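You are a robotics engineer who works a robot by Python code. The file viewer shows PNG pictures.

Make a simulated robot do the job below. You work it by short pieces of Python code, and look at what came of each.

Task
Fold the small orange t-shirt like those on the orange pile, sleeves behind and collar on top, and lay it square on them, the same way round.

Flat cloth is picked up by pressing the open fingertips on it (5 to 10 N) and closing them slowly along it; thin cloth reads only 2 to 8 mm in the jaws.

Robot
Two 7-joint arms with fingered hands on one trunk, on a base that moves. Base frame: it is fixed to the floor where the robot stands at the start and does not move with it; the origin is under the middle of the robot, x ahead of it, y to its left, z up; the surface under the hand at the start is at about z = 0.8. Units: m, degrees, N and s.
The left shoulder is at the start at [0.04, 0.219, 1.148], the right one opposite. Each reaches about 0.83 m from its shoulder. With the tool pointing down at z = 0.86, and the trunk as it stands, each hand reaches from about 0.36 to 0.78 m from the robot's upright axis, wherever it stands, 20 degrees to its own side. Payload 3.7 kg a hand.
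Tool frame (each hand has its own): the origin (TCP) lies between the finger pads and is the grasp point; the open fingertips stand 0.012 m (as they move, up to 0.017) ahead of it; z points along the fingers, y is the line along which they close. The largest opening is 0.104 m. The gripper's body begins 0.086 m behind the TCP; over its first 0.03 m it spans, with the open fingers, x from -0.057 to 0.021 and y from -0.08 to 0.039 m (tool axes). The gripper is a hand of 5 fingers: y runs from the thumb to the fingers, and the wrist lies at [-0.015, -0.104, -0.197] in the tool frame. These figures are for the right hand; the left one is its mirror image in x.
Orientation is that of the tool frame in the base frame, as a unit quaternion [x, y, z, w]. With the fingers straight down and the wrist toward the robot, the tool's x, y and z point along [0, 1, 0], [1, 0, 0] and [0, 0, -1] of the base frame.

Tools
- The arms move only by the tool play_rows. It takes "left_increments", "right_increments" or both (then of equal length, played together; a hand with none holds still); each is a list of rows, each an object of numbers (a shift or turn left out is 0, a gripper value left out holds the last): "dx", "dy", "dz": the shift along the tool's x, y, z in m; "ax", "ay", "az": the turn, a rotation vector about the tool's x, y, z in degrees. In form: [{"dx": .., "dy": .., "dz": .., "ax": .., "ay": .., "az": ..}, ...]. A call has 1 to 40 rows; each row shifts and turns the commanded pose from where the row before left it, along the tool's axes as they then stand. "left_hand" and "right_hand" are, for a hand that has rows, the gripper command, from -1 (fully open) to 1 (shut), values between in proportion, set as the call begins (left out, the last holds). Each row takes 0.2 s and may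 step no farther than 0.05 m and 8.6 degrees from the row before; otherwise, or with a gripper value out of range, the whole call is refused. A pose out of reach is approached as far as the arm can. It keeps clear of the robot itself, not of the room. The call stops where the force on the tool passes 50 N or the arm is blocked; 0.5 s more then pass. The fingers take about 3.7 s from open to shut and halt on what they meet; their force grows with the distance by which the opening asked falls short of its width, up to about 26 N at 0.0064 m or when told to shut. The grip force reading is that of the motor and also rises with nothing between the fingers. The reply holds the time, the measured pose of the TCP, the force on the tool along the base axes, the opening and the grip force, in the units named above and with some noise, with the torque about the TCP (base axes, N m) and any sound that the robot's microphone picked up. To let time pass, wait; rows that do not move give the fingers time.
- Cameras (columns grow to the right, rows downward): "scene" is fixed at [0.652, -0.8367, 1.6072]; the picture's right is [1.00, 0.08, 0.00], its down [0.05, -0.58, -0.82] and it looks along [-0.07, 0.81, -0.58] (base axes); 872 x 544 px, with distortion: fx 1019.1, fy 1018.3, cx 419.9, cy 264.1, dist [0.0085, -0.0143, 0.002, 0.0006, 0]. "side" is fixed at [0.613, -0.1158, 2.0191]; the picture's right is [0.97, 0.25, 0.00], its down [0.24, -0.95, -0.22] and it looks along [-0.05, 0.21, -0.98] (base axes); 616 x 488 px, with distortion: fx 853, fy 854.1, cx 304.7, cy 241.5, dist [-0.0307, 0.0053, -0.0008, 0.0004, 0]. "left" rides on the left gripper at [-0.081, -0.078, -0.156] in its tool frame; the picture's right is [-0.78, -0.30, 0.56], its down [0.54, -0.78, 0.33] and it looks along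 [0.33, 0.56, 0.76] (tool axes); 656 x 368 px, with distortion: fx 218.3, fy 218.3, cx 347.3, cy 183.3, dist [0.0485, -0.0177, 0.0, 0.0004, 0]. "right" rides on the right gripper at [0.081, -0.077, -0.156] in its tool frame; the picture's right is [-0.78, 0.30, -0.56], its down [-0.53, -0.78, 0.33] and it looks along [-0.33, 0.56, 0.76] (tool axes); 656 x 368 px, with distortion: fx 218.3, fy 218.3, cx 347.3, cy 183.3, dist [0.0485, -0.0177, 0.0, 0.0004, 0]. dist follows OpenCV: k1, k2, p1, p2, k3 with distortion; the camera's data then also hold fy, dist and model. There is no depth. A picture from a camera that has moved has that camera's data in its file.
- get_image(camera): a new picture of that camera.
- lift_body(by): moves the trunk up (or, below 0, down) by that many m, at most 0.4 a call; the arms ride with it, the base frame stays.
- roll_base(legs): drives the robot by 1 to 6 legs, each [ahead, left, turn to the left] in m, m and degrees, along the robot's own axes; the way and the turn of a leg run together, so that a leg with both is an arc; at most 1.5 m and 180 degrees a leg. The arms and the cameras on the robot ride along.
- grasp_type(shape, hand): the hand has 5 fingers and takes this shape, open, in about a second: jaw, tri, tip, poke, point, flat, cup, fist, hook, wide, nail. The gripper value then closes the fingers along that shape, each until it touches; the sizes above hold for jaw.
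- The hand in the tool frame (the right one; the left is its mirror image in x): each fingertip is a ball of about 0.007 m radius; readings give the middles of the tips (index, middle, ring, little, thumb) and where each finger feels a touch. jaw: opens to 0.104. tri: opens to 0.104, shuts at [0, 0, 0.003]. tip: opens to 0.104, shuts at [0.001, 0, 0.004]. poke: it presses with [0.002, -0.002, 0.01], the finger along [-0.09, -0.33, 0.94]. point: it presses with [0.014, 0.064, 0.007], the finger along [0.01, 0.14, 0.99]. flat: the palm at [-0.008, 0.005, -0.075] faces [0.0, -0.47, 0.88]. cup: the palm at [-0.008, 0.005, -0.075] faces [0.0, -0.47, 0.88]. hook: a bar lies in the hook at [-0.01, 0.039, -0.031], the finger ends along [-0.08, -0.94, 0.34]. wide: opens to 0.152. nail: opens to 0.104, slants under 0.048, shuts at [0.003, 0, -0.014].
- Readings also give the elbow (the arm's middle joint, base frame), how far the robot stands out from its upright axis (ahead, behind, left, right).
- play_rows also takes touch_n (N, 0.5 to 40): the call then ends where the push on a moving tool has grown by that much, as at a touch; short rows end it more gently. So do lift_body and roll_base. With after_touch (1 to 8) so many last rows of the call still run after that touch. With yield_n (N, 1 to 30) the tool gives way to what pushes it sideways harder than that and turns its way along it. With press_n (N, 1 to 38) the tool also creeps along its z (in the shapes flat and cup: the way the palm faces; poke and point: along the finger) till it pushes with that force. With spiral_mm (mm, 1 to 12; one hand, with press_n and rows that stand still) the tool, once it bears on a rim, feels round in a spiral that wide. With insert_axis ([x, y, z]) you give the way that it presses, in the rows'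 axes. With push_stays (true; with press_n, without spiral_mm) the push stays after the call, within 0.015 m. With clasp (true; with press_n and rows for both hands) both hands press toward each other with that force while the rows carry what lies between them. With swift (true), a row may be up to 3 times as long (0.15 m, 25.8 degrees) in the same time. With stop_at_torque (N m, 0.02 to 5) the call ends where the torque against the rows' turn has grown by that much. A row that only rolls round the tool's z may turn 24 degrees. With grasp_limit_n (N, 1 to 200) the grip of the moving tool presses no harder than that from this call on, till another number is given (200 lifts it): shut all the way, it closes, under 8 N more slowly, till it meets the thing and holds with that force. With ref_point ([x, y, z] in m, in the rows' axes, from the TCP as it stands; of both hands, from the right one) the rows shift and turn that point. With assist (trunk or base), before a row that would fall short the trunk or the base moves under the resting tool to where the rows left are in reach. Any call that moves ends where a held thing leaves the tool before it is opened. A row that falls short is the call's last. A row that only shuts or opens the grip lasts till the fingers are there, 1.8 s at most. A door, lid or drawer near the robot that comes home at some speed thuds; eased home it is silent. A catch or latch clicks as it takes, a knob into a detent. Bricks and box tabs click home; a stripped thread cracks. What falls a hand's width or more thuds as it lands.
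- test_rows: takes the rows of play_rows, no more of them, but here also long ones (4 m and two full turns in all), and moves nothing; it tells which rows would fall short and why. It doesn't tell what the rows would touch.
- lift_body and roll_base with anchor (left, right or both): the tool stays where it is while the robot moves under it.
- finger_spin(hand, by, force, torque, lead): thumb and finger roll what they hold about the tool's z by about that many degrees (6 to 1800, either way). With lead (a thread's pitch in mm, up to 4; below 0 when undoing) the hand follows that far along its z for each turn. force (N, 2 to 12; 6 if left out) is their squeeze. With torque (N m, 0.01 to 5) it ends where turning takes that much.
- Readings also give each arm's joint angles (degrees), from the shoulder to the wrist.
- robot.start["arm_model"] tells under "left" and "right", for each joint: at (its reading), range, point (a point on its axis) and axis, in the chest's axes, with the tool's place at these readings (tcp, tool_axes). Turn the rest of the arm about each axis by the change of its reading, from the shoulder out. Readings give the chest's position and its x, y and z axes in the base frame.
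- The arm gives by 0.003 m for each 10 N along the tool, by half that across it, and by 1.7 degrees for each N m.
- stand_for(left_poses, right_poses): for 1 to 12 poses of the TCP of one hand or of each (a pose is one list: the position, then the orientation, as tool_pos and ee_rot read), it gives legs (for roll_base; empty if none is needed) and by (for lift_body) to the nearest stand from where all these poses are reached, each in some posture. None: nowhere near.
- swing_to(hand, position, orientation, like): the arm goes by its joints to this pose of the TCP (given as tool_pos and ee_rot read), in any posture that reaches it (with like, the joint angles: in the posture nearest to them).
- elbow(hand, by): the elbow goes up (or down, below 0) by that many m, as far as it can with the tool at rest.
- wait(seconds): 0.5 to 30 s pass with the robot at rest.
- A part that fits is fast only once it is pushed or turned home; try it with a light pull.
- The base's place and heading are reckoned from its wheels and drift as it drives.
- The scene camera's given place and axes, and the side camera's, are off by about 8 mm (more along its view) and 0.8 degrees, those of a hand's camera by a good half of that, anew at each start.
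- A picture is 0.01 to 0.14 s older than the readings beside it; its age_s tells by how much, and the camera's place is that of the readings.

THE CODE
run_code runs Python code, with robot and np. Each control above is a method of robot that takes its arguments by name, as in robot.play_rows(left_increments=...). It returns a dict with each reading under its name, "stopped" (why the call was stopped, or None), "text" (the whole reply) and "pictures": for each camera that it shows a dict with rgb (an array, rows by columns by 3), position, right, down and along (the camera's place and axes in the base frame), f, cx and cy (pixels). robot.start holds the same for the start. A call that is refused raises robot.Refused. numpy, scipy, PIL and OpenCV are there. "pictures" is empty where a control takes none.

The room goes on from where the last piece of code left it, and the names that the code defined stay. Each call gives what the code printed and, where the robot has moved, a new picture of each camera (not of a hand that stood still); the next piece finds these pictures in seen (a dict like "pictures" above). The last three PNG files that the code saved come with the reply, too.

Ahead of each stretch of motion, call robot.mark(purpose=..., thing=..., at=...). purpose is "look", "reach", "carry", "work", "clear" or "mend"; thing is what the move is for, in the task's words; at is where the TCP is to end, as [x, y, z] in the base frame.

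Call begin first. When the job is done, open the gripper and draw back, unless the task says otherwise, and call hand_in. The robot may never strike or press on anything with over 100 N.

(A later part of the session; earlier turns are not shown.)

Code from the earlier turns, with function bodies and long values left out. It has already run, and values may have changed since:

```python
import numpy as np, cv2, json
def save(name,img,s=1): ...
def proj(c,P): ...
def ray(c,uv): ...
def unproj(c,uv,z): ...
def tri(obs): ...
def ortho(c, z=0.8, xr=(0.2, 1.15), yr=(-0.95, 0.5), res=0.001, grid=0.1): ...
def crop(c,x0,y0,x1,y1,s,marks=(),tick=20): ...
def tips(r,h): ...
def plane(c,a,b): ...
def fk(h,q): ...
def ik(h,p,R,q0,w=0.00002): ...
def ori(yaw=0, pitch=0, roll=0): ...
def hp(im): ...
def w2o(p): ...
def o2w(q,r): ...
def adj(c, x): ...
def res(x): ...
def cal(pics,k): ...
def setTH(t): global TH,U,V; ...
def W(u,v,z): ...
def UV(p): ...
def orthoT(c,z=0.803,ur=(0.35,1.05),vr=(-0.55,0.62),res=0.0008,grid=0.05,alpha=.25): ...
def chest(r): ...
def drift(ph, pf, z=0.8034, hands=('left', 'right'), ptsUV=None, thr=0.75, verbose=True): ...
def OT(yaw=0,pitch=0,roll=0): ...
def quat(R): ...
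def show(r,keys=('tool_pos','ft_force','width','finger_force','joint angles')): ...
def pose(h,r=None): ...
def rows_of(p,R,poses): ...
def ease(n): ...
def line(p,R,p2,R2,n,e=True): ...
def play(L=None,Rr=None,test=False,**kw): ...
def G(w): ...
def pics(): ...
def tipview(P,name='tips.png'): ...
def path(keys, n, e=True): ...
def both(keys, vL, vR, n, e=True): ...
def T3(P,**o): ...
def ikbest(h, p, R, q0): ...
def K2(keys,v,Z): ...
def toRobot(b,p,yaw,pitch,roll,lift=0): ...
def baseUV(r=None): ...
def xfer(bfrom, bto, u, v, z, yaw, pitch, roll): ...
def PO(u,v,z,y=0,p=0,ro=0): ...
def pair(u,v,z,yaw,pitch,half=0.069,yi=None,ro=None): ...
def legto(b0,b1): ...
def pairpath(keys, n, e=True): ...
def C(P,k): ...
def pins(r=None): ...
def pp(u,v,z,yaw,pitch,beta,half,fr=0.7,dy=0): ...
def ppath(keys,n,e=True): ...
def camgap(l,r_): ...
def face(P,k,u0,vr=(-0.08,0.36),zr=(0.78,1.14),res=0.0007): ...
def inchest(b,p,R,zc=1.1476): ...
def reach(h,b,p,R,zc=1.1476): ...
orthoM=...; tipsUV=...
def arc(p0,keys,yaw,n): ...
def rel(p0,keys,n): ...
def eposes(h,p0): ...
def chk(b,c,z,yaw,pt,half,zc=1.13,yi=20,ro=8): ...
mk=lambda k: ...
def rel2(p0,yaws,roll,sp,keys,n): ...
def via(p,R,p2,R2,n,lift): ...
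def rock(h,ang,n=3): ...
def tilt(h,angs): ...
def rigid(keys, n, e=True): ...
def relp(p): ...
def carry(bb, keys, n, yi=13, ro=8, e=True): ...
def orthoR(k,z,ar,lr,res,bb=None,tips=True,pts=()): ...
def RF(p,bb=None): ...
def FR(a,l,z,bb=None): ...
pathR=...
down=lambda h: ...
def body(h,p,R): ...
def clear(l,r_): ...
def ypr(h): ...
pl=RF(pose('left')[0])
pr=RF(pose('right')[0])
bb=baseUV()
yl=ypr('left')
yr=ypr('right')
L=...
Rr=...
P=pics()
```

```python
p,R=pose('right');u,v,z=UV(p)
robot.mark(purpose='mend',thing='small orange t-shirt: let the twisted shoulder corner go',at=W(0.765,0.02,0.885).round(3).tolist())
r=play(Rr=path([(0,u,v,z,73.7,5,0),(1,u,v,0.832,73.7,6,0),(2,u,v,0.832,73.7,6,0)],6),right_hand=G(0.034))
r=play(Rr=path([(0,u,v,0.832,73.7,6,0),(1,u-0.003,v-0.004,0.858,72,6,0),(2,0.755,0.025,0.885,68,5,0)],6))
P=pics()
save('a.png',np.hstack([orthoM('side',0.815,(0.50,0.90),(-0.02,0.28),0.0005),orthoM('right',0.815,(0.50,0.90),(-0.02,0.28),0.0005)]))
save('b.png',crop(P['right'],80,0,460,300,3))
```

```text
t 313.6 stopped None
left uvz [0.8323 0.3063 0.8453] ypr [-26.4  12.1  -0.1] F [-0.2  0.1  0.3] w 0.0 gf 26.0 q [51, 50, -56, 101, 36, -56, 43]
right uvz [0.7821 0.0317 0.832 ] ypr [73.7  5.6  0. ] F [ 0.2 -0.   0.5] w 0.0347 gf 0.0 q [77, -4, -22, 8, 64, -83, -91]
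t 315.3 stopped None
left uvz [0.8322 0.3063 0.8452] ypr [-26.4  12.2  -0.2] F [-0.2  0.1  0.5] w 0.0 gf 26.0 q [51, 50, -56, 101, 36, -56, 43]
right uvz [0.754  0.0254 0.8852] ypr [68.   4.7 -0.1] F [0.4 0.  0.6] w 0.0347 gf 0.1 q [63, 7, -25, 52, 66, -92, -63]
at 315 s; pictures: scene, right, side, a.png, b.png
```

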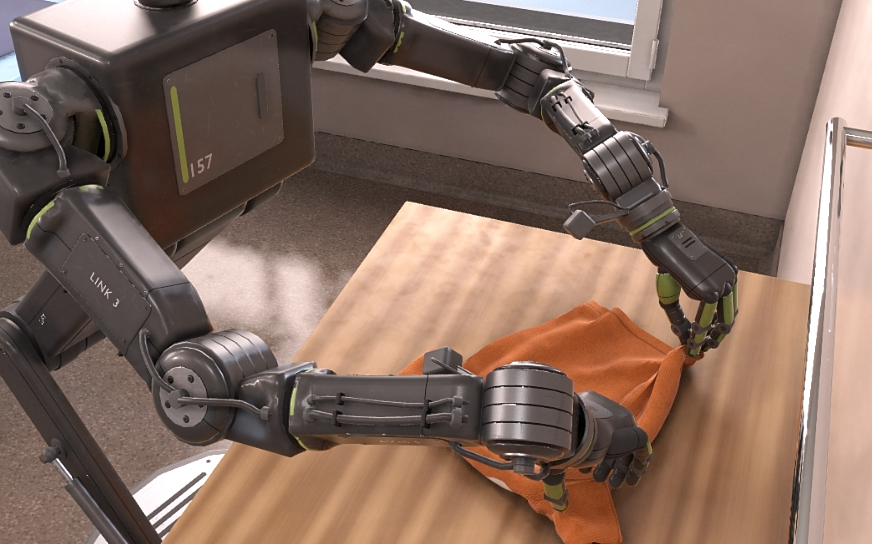

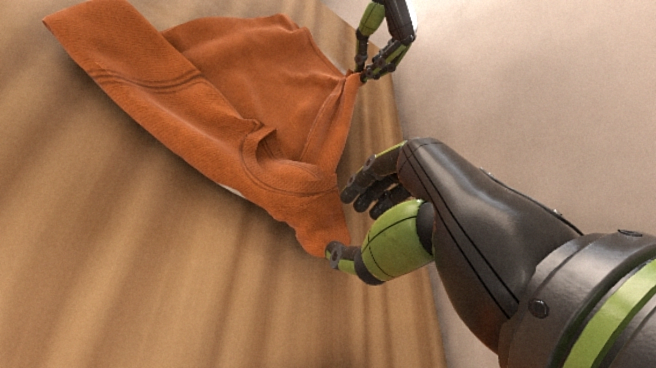

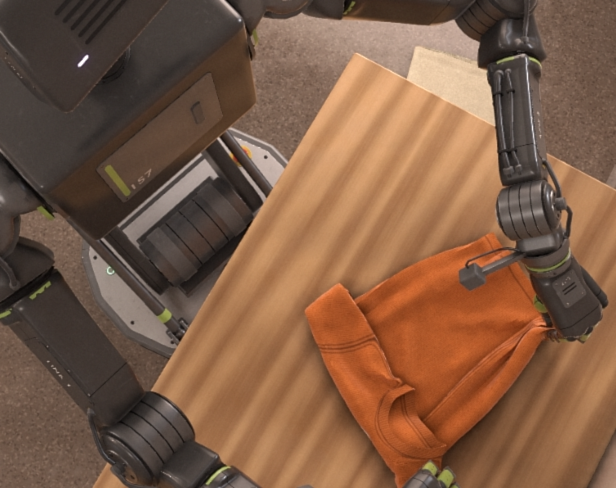

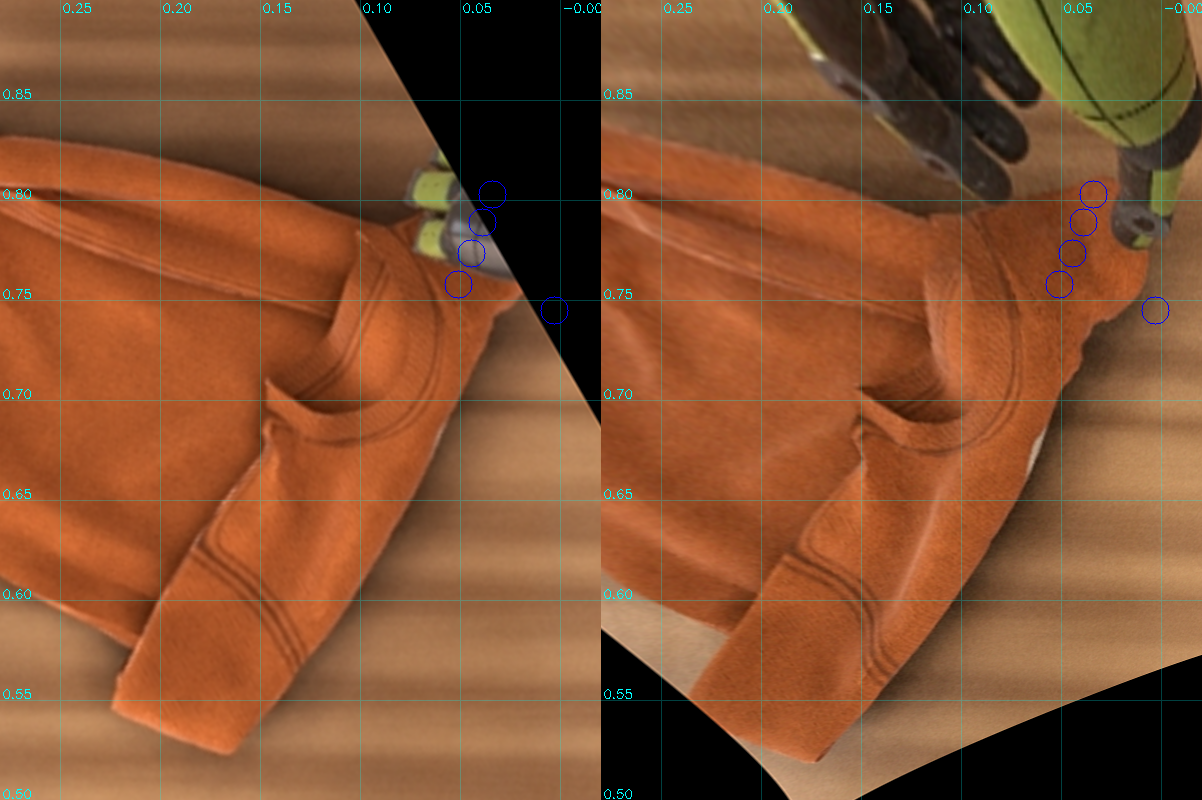

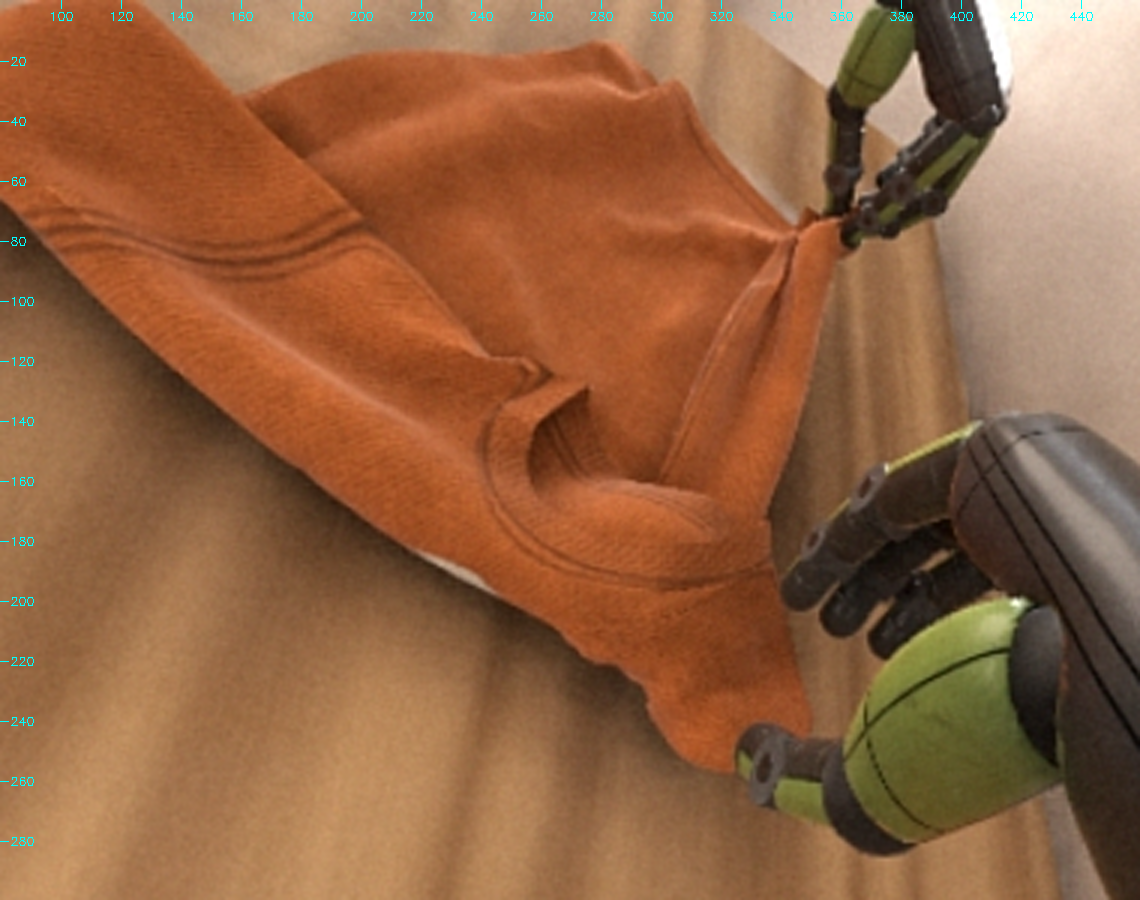

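```python
p,R=pose('right');u,v,z=UV(p);y,pt,ro=ypr('right')
tip=np.array([-0.008,0.047,0.004])
def tcp_for(tipuvz,yaw,pitch,roll,tip): 
    R=OT(yaw,pitch,roll);return UV(W(*tipuvz)-R@tip)
q0=tcp_for((0.672,0.182,0.835),55,-14,0,tip);print(q0)
robot.mark(purpose='mend',thing='small orange t-shirt: turn the shoulder end back out',at=W(*q0).round(3).tolist())
Rr=path([(0,u,v,z,y,pt,ro),(1,0.70,0.09,0.885,61,-5,0),(2,*q0,55,-14,0)],9)
print([round(clear(pose('left'),b),3) for b in Rr])
q1=tcp_for((0.585,0.06,0.8155),55,-14,0,tip)
t=play(Rr=Rr+line(*Rr[-1],W(*q1),OT(55,-14,0),6),test=True)
if 'every row is in reach' in t['text']:
    r=play(Rr=Rr,right_hand=G(0.08))
    print(tipsUV('right').round(4))
P=pics()
save('a.png',np.hstack([orthoM('side',0.812,(0.50,0.90),(-0.02,0.28),0.0005),orthoM('right',0.812,(0.50,0.90),(-0.02,0.28),0.0005)]))
save('b.png',crop(P['right'],180,60,480,300,4))
```

```text
[0.6398445  0.15002477 0.85025151]
[np.float64(0.192), np.float64(0.176), np.float64(0.159), np.float64(0.14), np.float64(0.12), np.float64(0.102), np.float64(0.089), np.float64(0.081), np.float64(0.077)]
every row is in reach
right fingertips at the last pose, as now bent (base frame): [[0.553, -0.102, 0.822], [0.564, -0.114, 0.822], [0.575, -0.126, 0.826], [0.588, -0.134, 0.837], [0.52, -0.137, 0.835]]
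t 317.4 stopped None
left uvz [0.8322 0.3063 0.8451] ypr [-26.4  12.2  -0.2] F [-0.4  0.1  0.3] w 0.0 gf 26.3 q [51, 50, -57, 101, 36, -56, 43]
right uvz [0.6385 0.1506 0.8516] ypr [ 55.1 -14.    0. ] F [ 0.4 -0.1  0.9] w 0.0799 gf 0.2 q [56, 11, -55, 93, 59, -92, -10]
[[0.6595 0.1904 0.8366]
 [0.6736 0.1812 0.8364]
 [0.6883 0.1716 0.8405]
 [0.6993 0.1648 0.8533]
 [0.6119 0.1118 0.8605]]
at 317 s; pictures: scene, right, side, a.png, b.png
```

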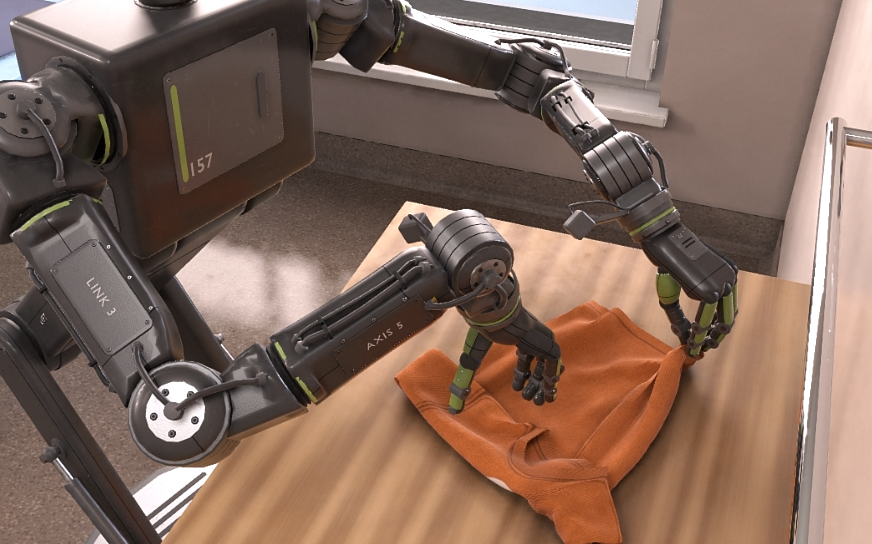

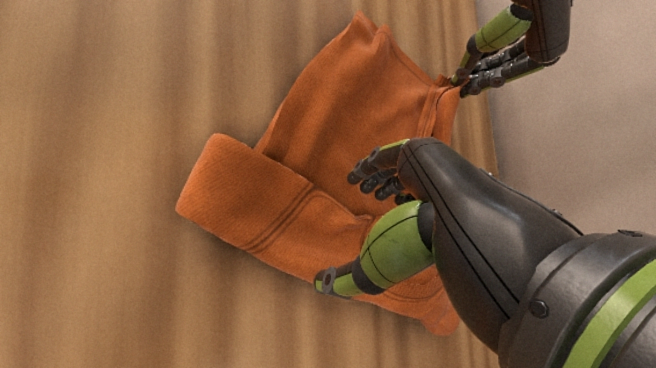

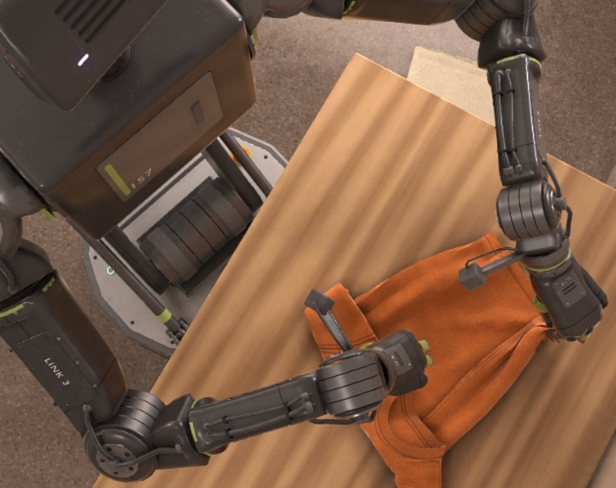

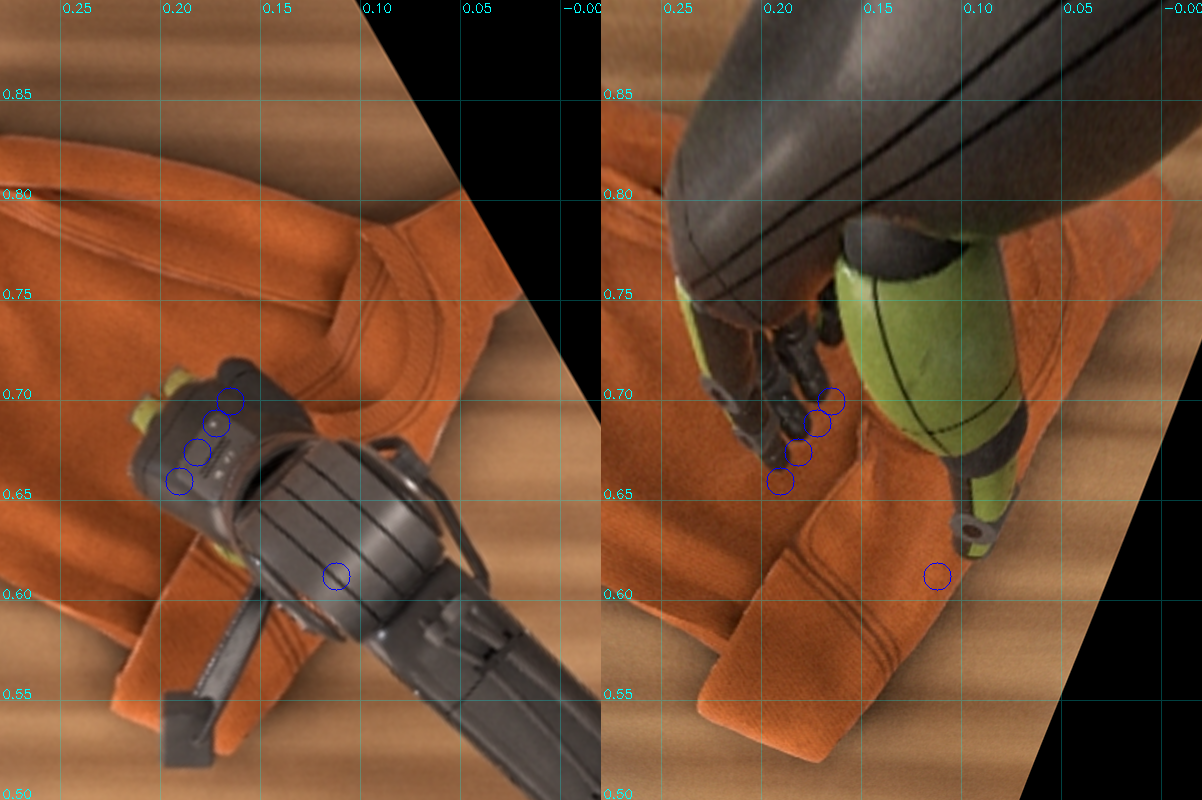

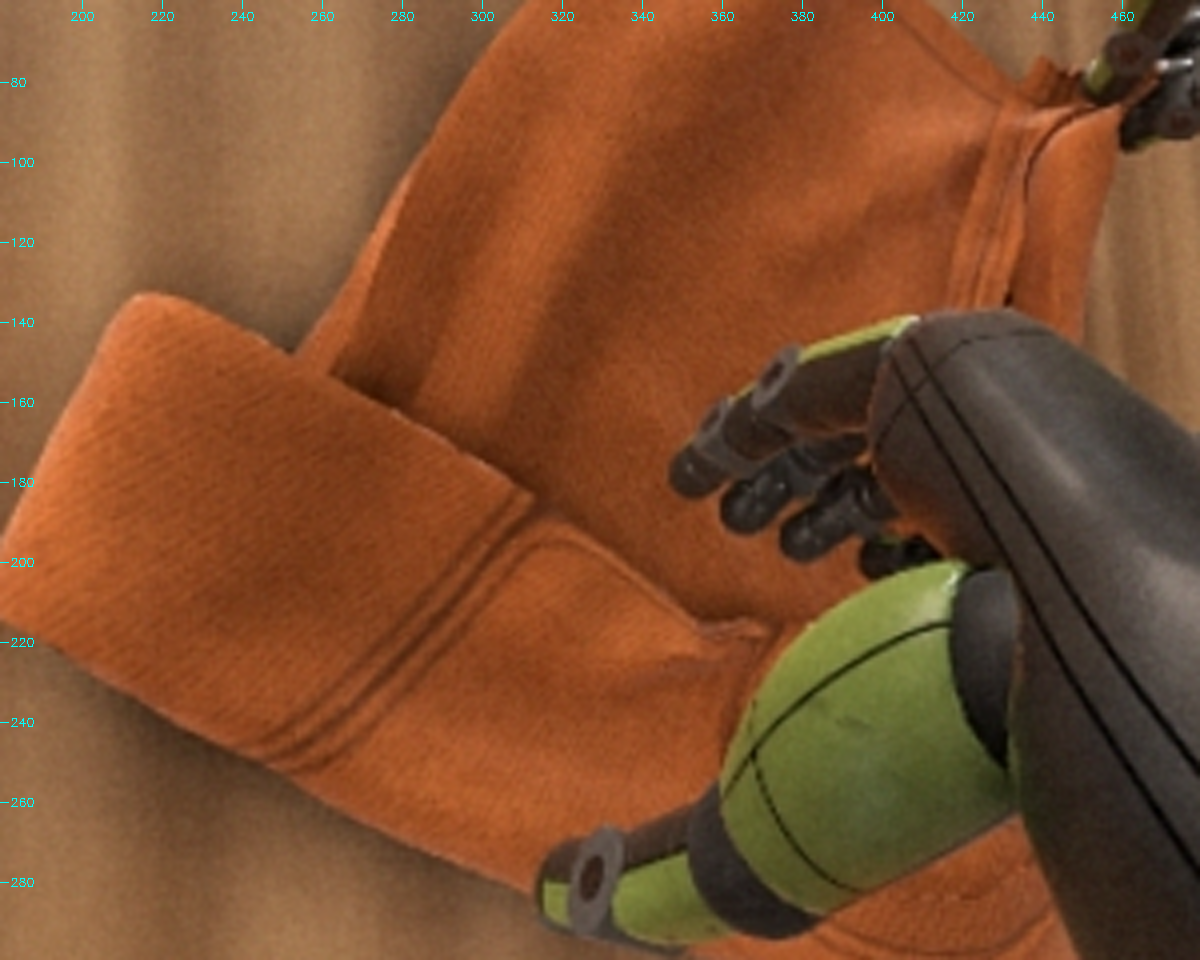

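```python
p,R=pose('right');u,v,z=UV(p);d=np.array([-0.56,-0.83])
zs=z-0.021;a=np.array([u-0.008,v+0.001])
robot.mark(purpose='mend',thing='small orange t-shirt: sweep the shoulder end flat',at=W(*(a+0.17*d),zs).round(3).tolist())
Rr=path([(0,u,v,z,55,-14,0),(1,*a,zs+0.001,55,-14,0),(1.8,*(a+0.02*d),zs,55,-14,0),(5,*(a+0.10*d),zs+0.004,55,-14,0)],10)
r=play(Rr=Rr)
P=pics()
save('a.png',np.hstack([orthoM('side',0.812,(0.45,0.90),(-0.02,0.32),0.0006),orthoM('right',0.812,(0.45,0.90),(-0.02,0.32),0.0006)]))
save('b.png',crop(P['right'],180,60,480,300,4))
```

```text
t 319.9 stopped None
left uvz [0.8322 0.3061 0.8452] ypr [-26.4  12.1  -0.1] F [-0.4 -0.   0.3] w 0.0 gf 26.3 q [51, 50, -57, 101, 36, -56, 43]
right uvz [0.5745 0.0676 0.8343] ypr [ 55.1 -13.9   0.1] F [0.6 0.3 0.9] w 0.08 gf 0.0 q [48, 29, -50, 108, 64, -91, -12]
at 320 s; pictures: scene, right, side, a.png, b.png
```

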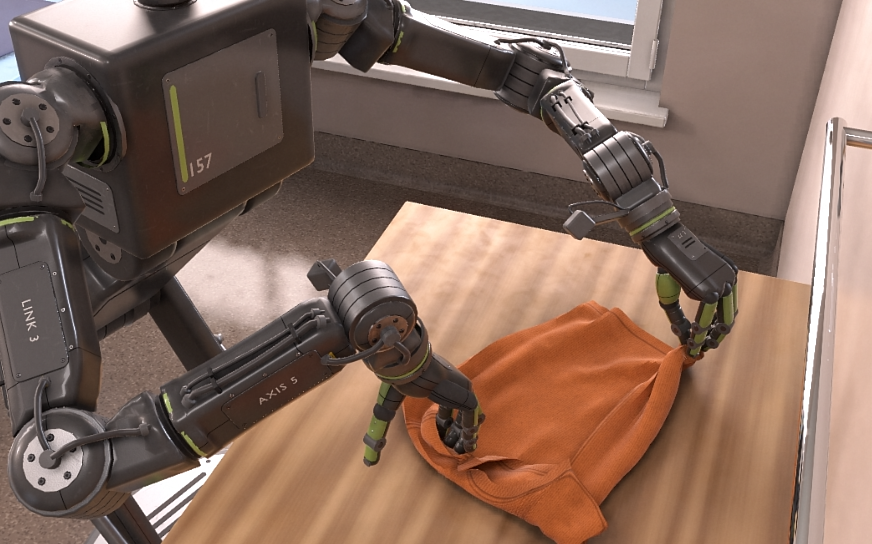

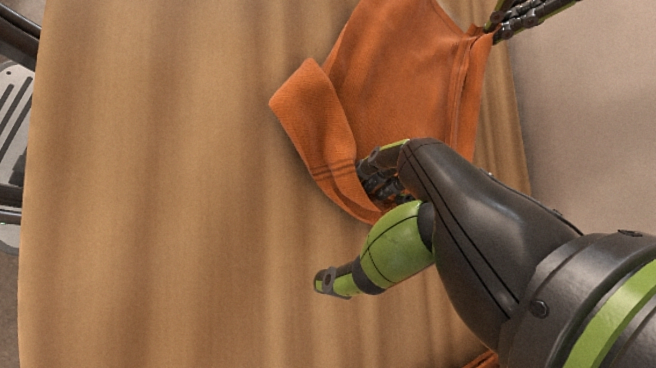

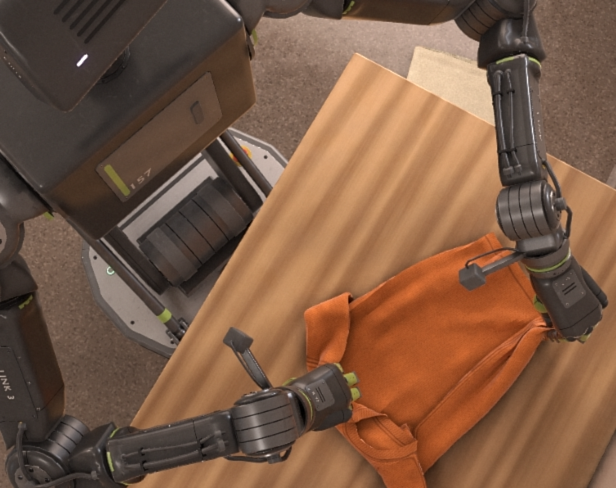

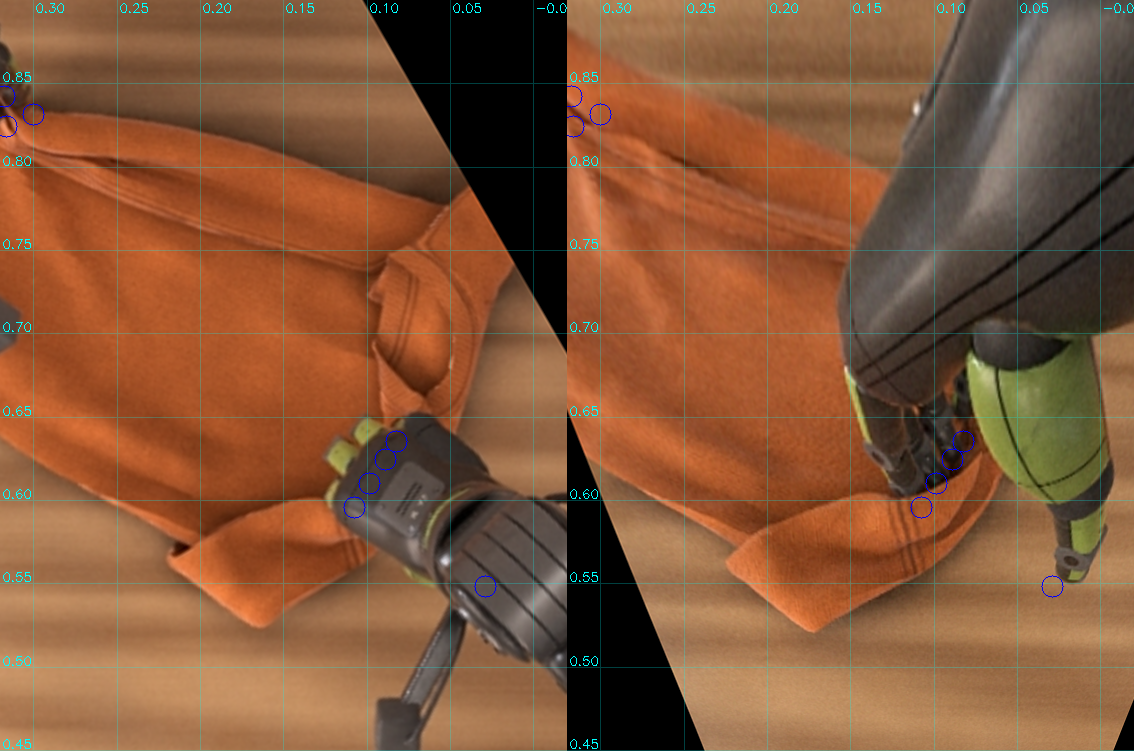

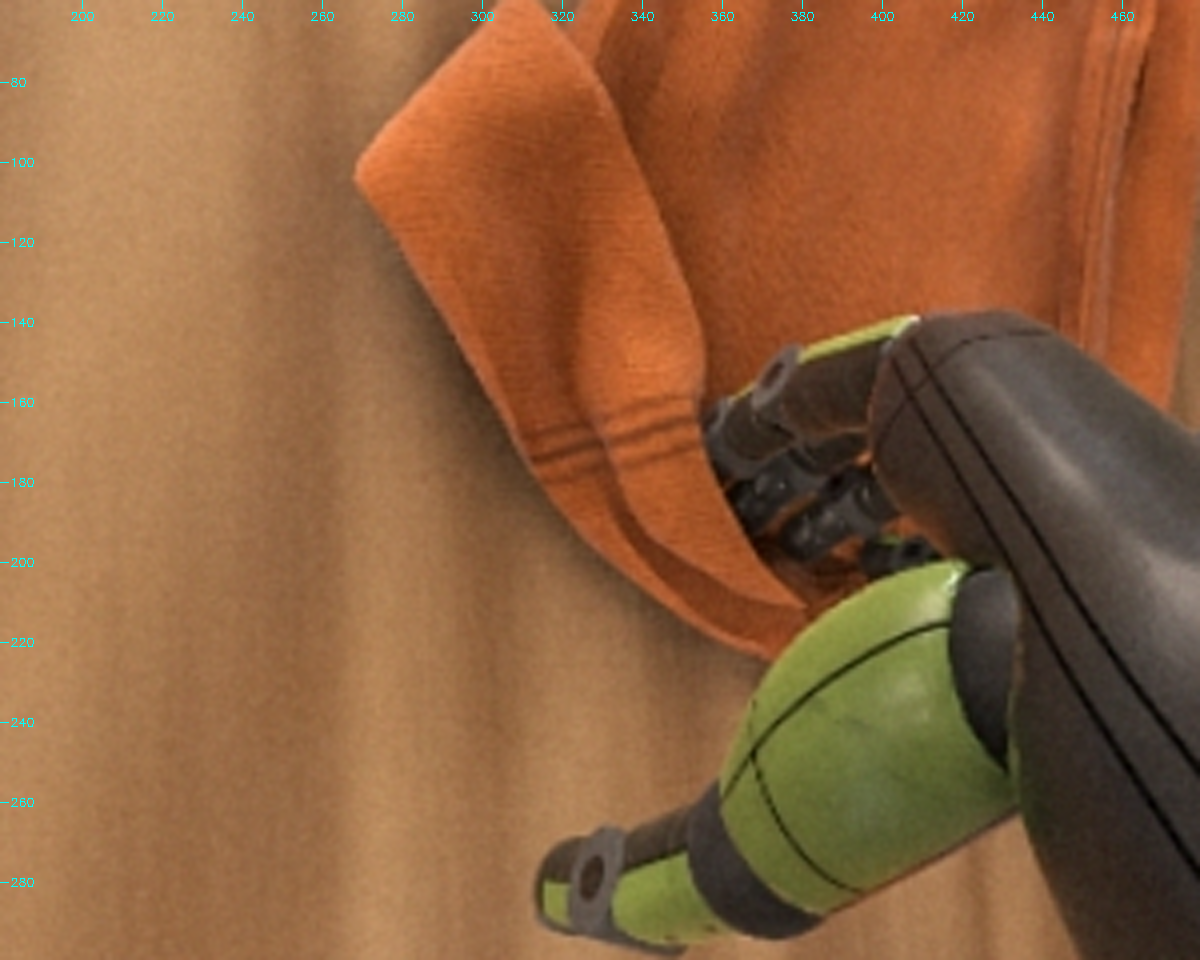

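```python
p,R=pose('right');u,v,z=UV(p);d=np.array([-0.45,-0.89]);a=np.array([u,v])
Rr=path([(0,u,v,z,55,-14,0),(1,*(a+0.10*d),z,55,-14,0)],8,e=False)
r=play(Rr=Rr,touch_n=4)
P=pics()
save('a.png',np.hstack([orthoM('side',0.812,(0.45,0.90),(-0.08,0.30),0.0006),orthoM('right',0.812,(0.45,0.90),(-0.08,0.30),0.0006)]))
save('b.png',crop(P['right'],220,0,520,280,4))
```

```text
t 324.2 stopped None
left uvz [0.8319 0.3055 0.8454] ypr [-26.4  12.1  -0.1] F [-0.4 -0.   0.3] w 0.0 gf 25.8 q [51, 50, -57, 101, 36, -56, 43]
right uvz [ 0.5295 -0.0216  0.8345] ypr [ 55.1 -13.9   0.1] F [0.2 0.3 0.8] w 0.0802 gf 0.1 q [42, 45, -43, 114, 72, -89, -21]
at 324 s; pictures: scene, right, side, a.png, b.png
```

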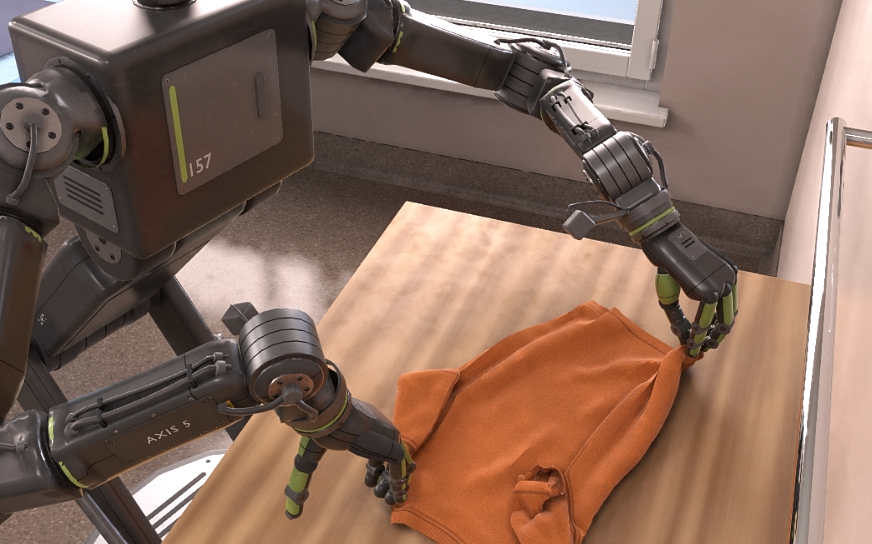

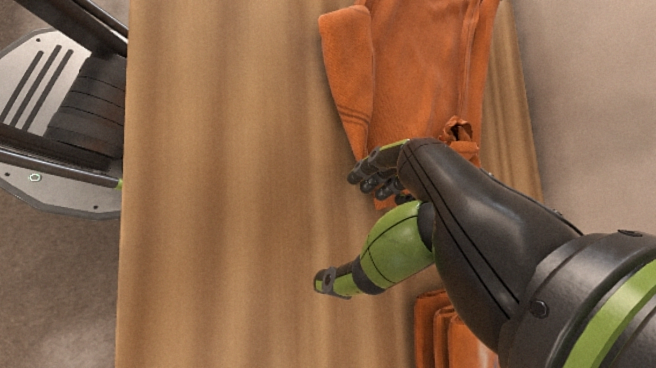

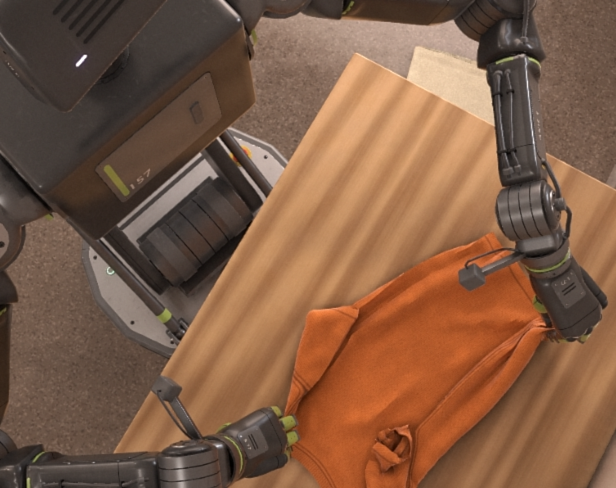

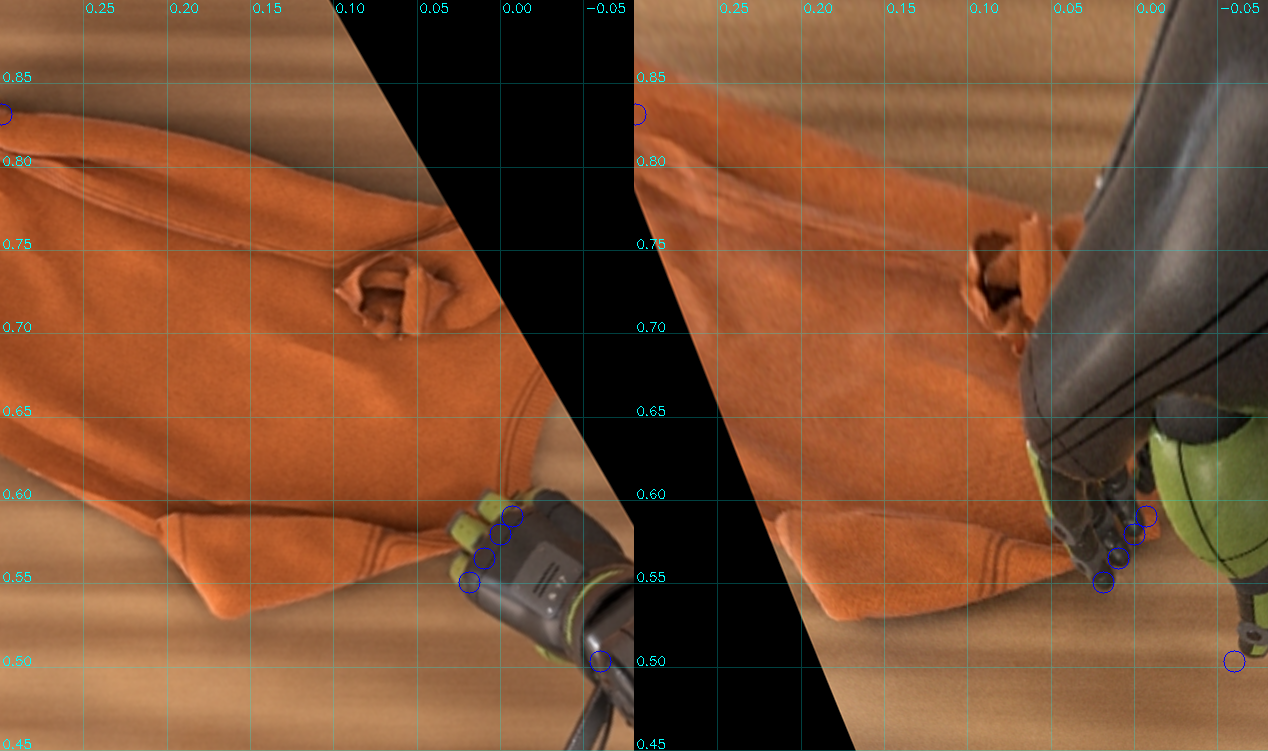

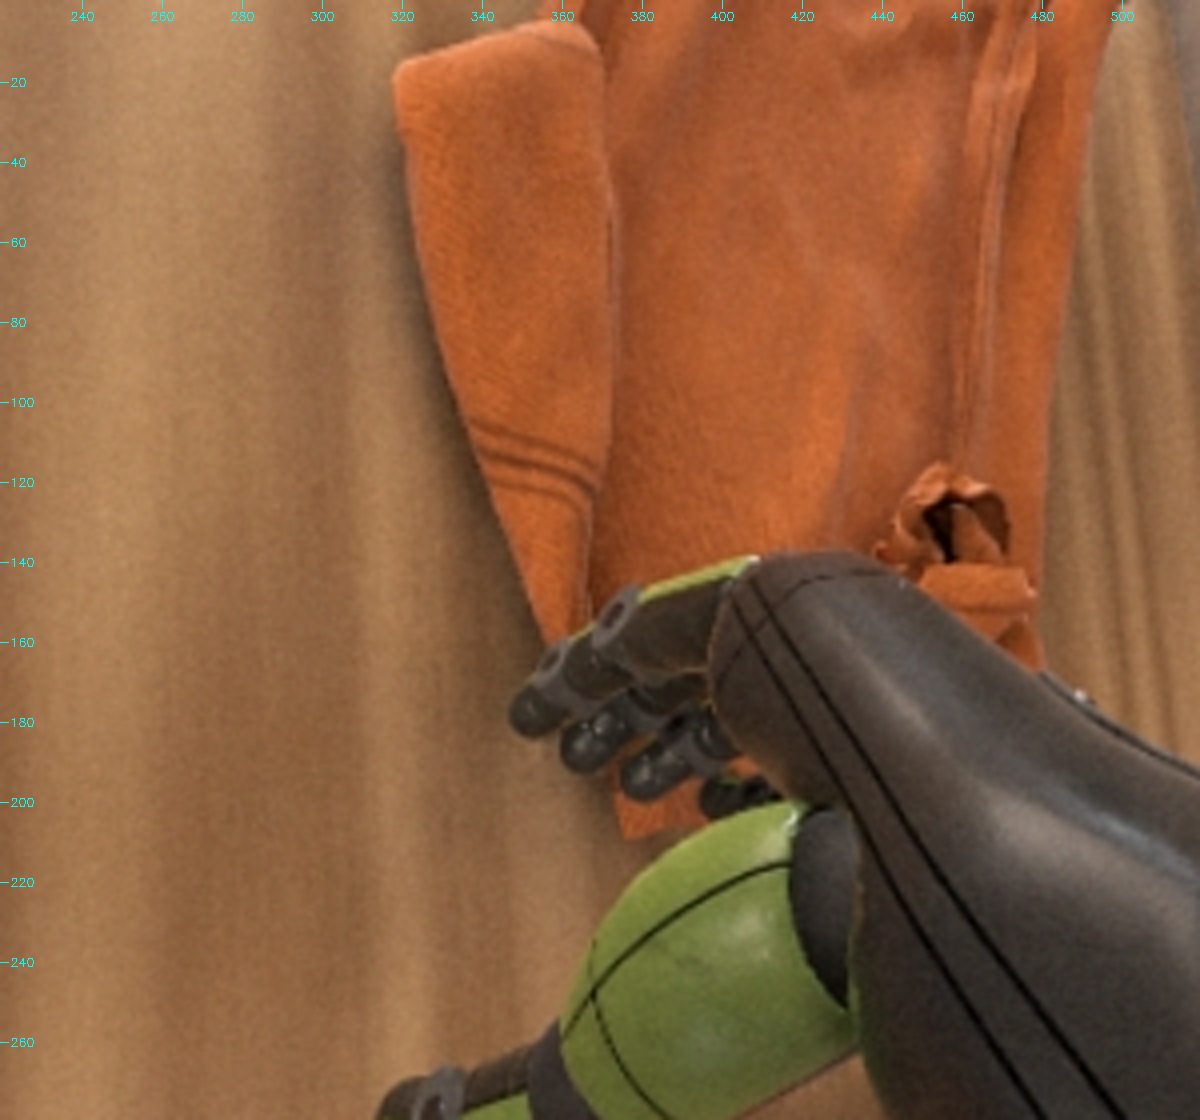

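```python
p,R=pose('right');u,v,z=UV(p)
robot.mark(purpose='reach',thing='small orange t-shirt: far shoulder',at=W(0.68,-0.02,0.90).round(3).tolist())
Rr=path([(0,u,v,z,55,-14,0),(1,u+0.015,v-0.005,z+0.04,48,-10,0),(3,0.68,-0.02,0.905,20,0,0)],10)
t=play(Rr=Rr,test=True)
if 'every row is in reach' in t['text']:
    r=play(Rr=Rr,right_hand=G(0.036))
P=pics()
save('a.png',np.hstack([orthoM('left',0.806,(0.50,0.88),(-0.12,0.26),0.0006),orthoM('right',0.806,(0.50,0.88),(-0.12,0.26),0.0006)]))
save('b.png',crop(P['right'],140,20,440,300,4))
```

```text
every row is in reach
right fingertips at the last pose, as now bent (base frame): [[0.697, -0.191, 0.9], [0.698, -0.208, 0.9], [0.7, -0.225, 0.904], [0.699, -0.239, 0.917], [0.603, -0.205, 0.901]]
t 326.7 stopped None
left uvz [0.8321 0.3059 0.8452] ypr [-26.4  12.1  -0.1] F [-0.3 -0.1  0.4] w 0.0 gf 26.1 q [51, 50, -56, 101, 36, -56, 43]
right uvz [ 0.6813 -0.0196  0.9042] ypr [20.  -0.1 -0.2] F [ 0.6 -0.2  0.8] w 0.036 gf 0.0 q [54, 31, -40, 98, 55, -82, 6]
at 327 s; pictures: scene, right, side, a.png, b.png
```

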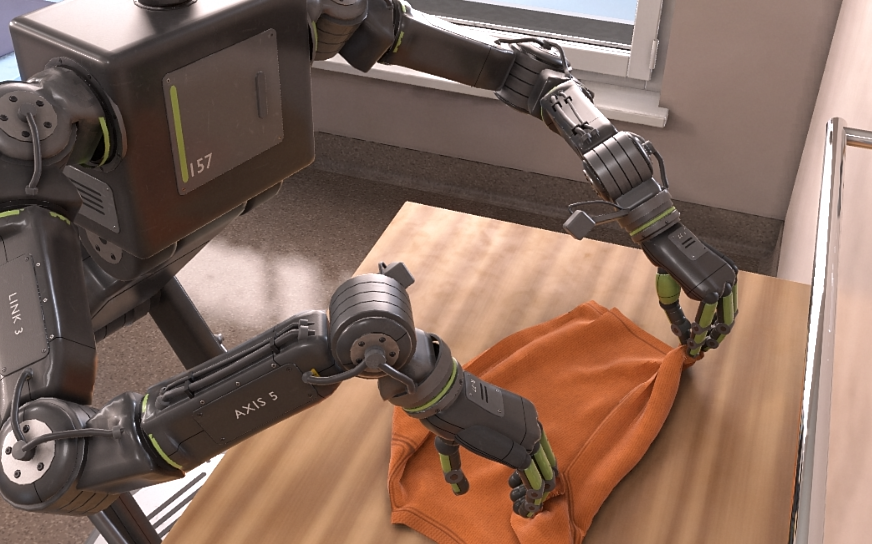

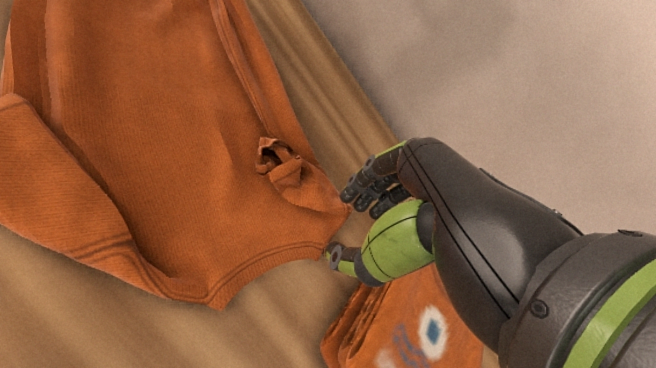

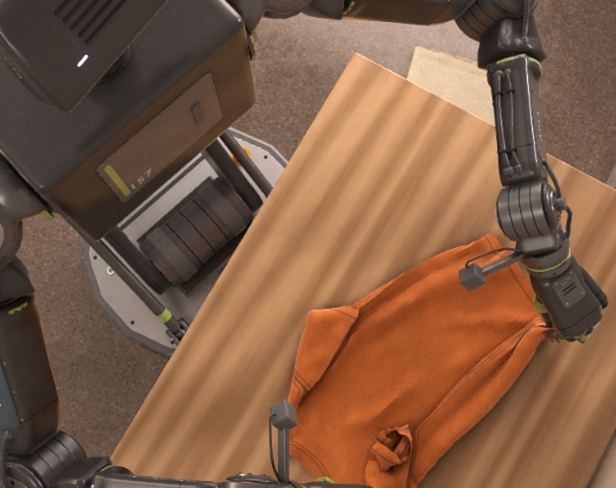

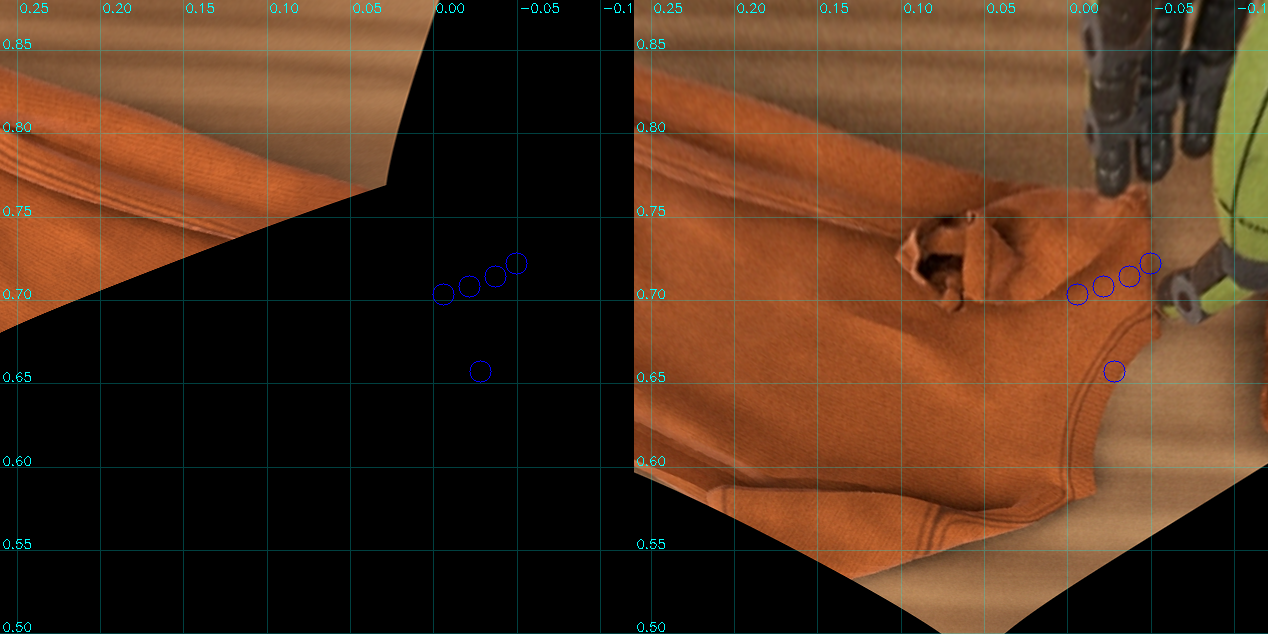

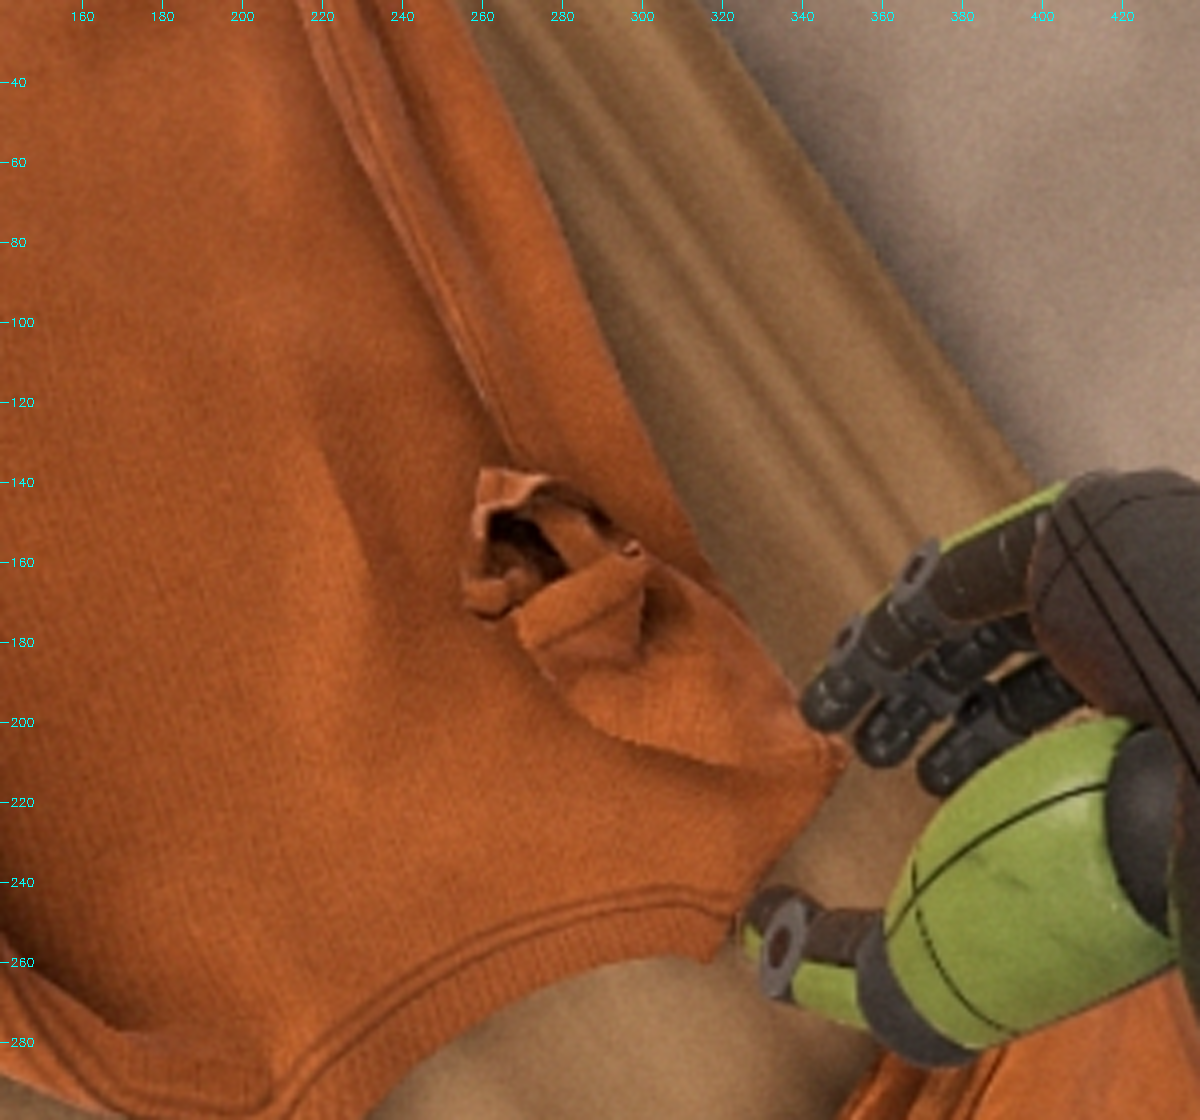

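```python
save('a.png',orthoM('side',0.806,(0.48,0.90),(-0.05,0.48),0.0005))
save('b.png',crop(P['scene'],370,280,720,544,4))
save('c.png',P['left']['rgb'],2)
```

```text
at 327 s; pictures: a.png, b.png, c.png
```

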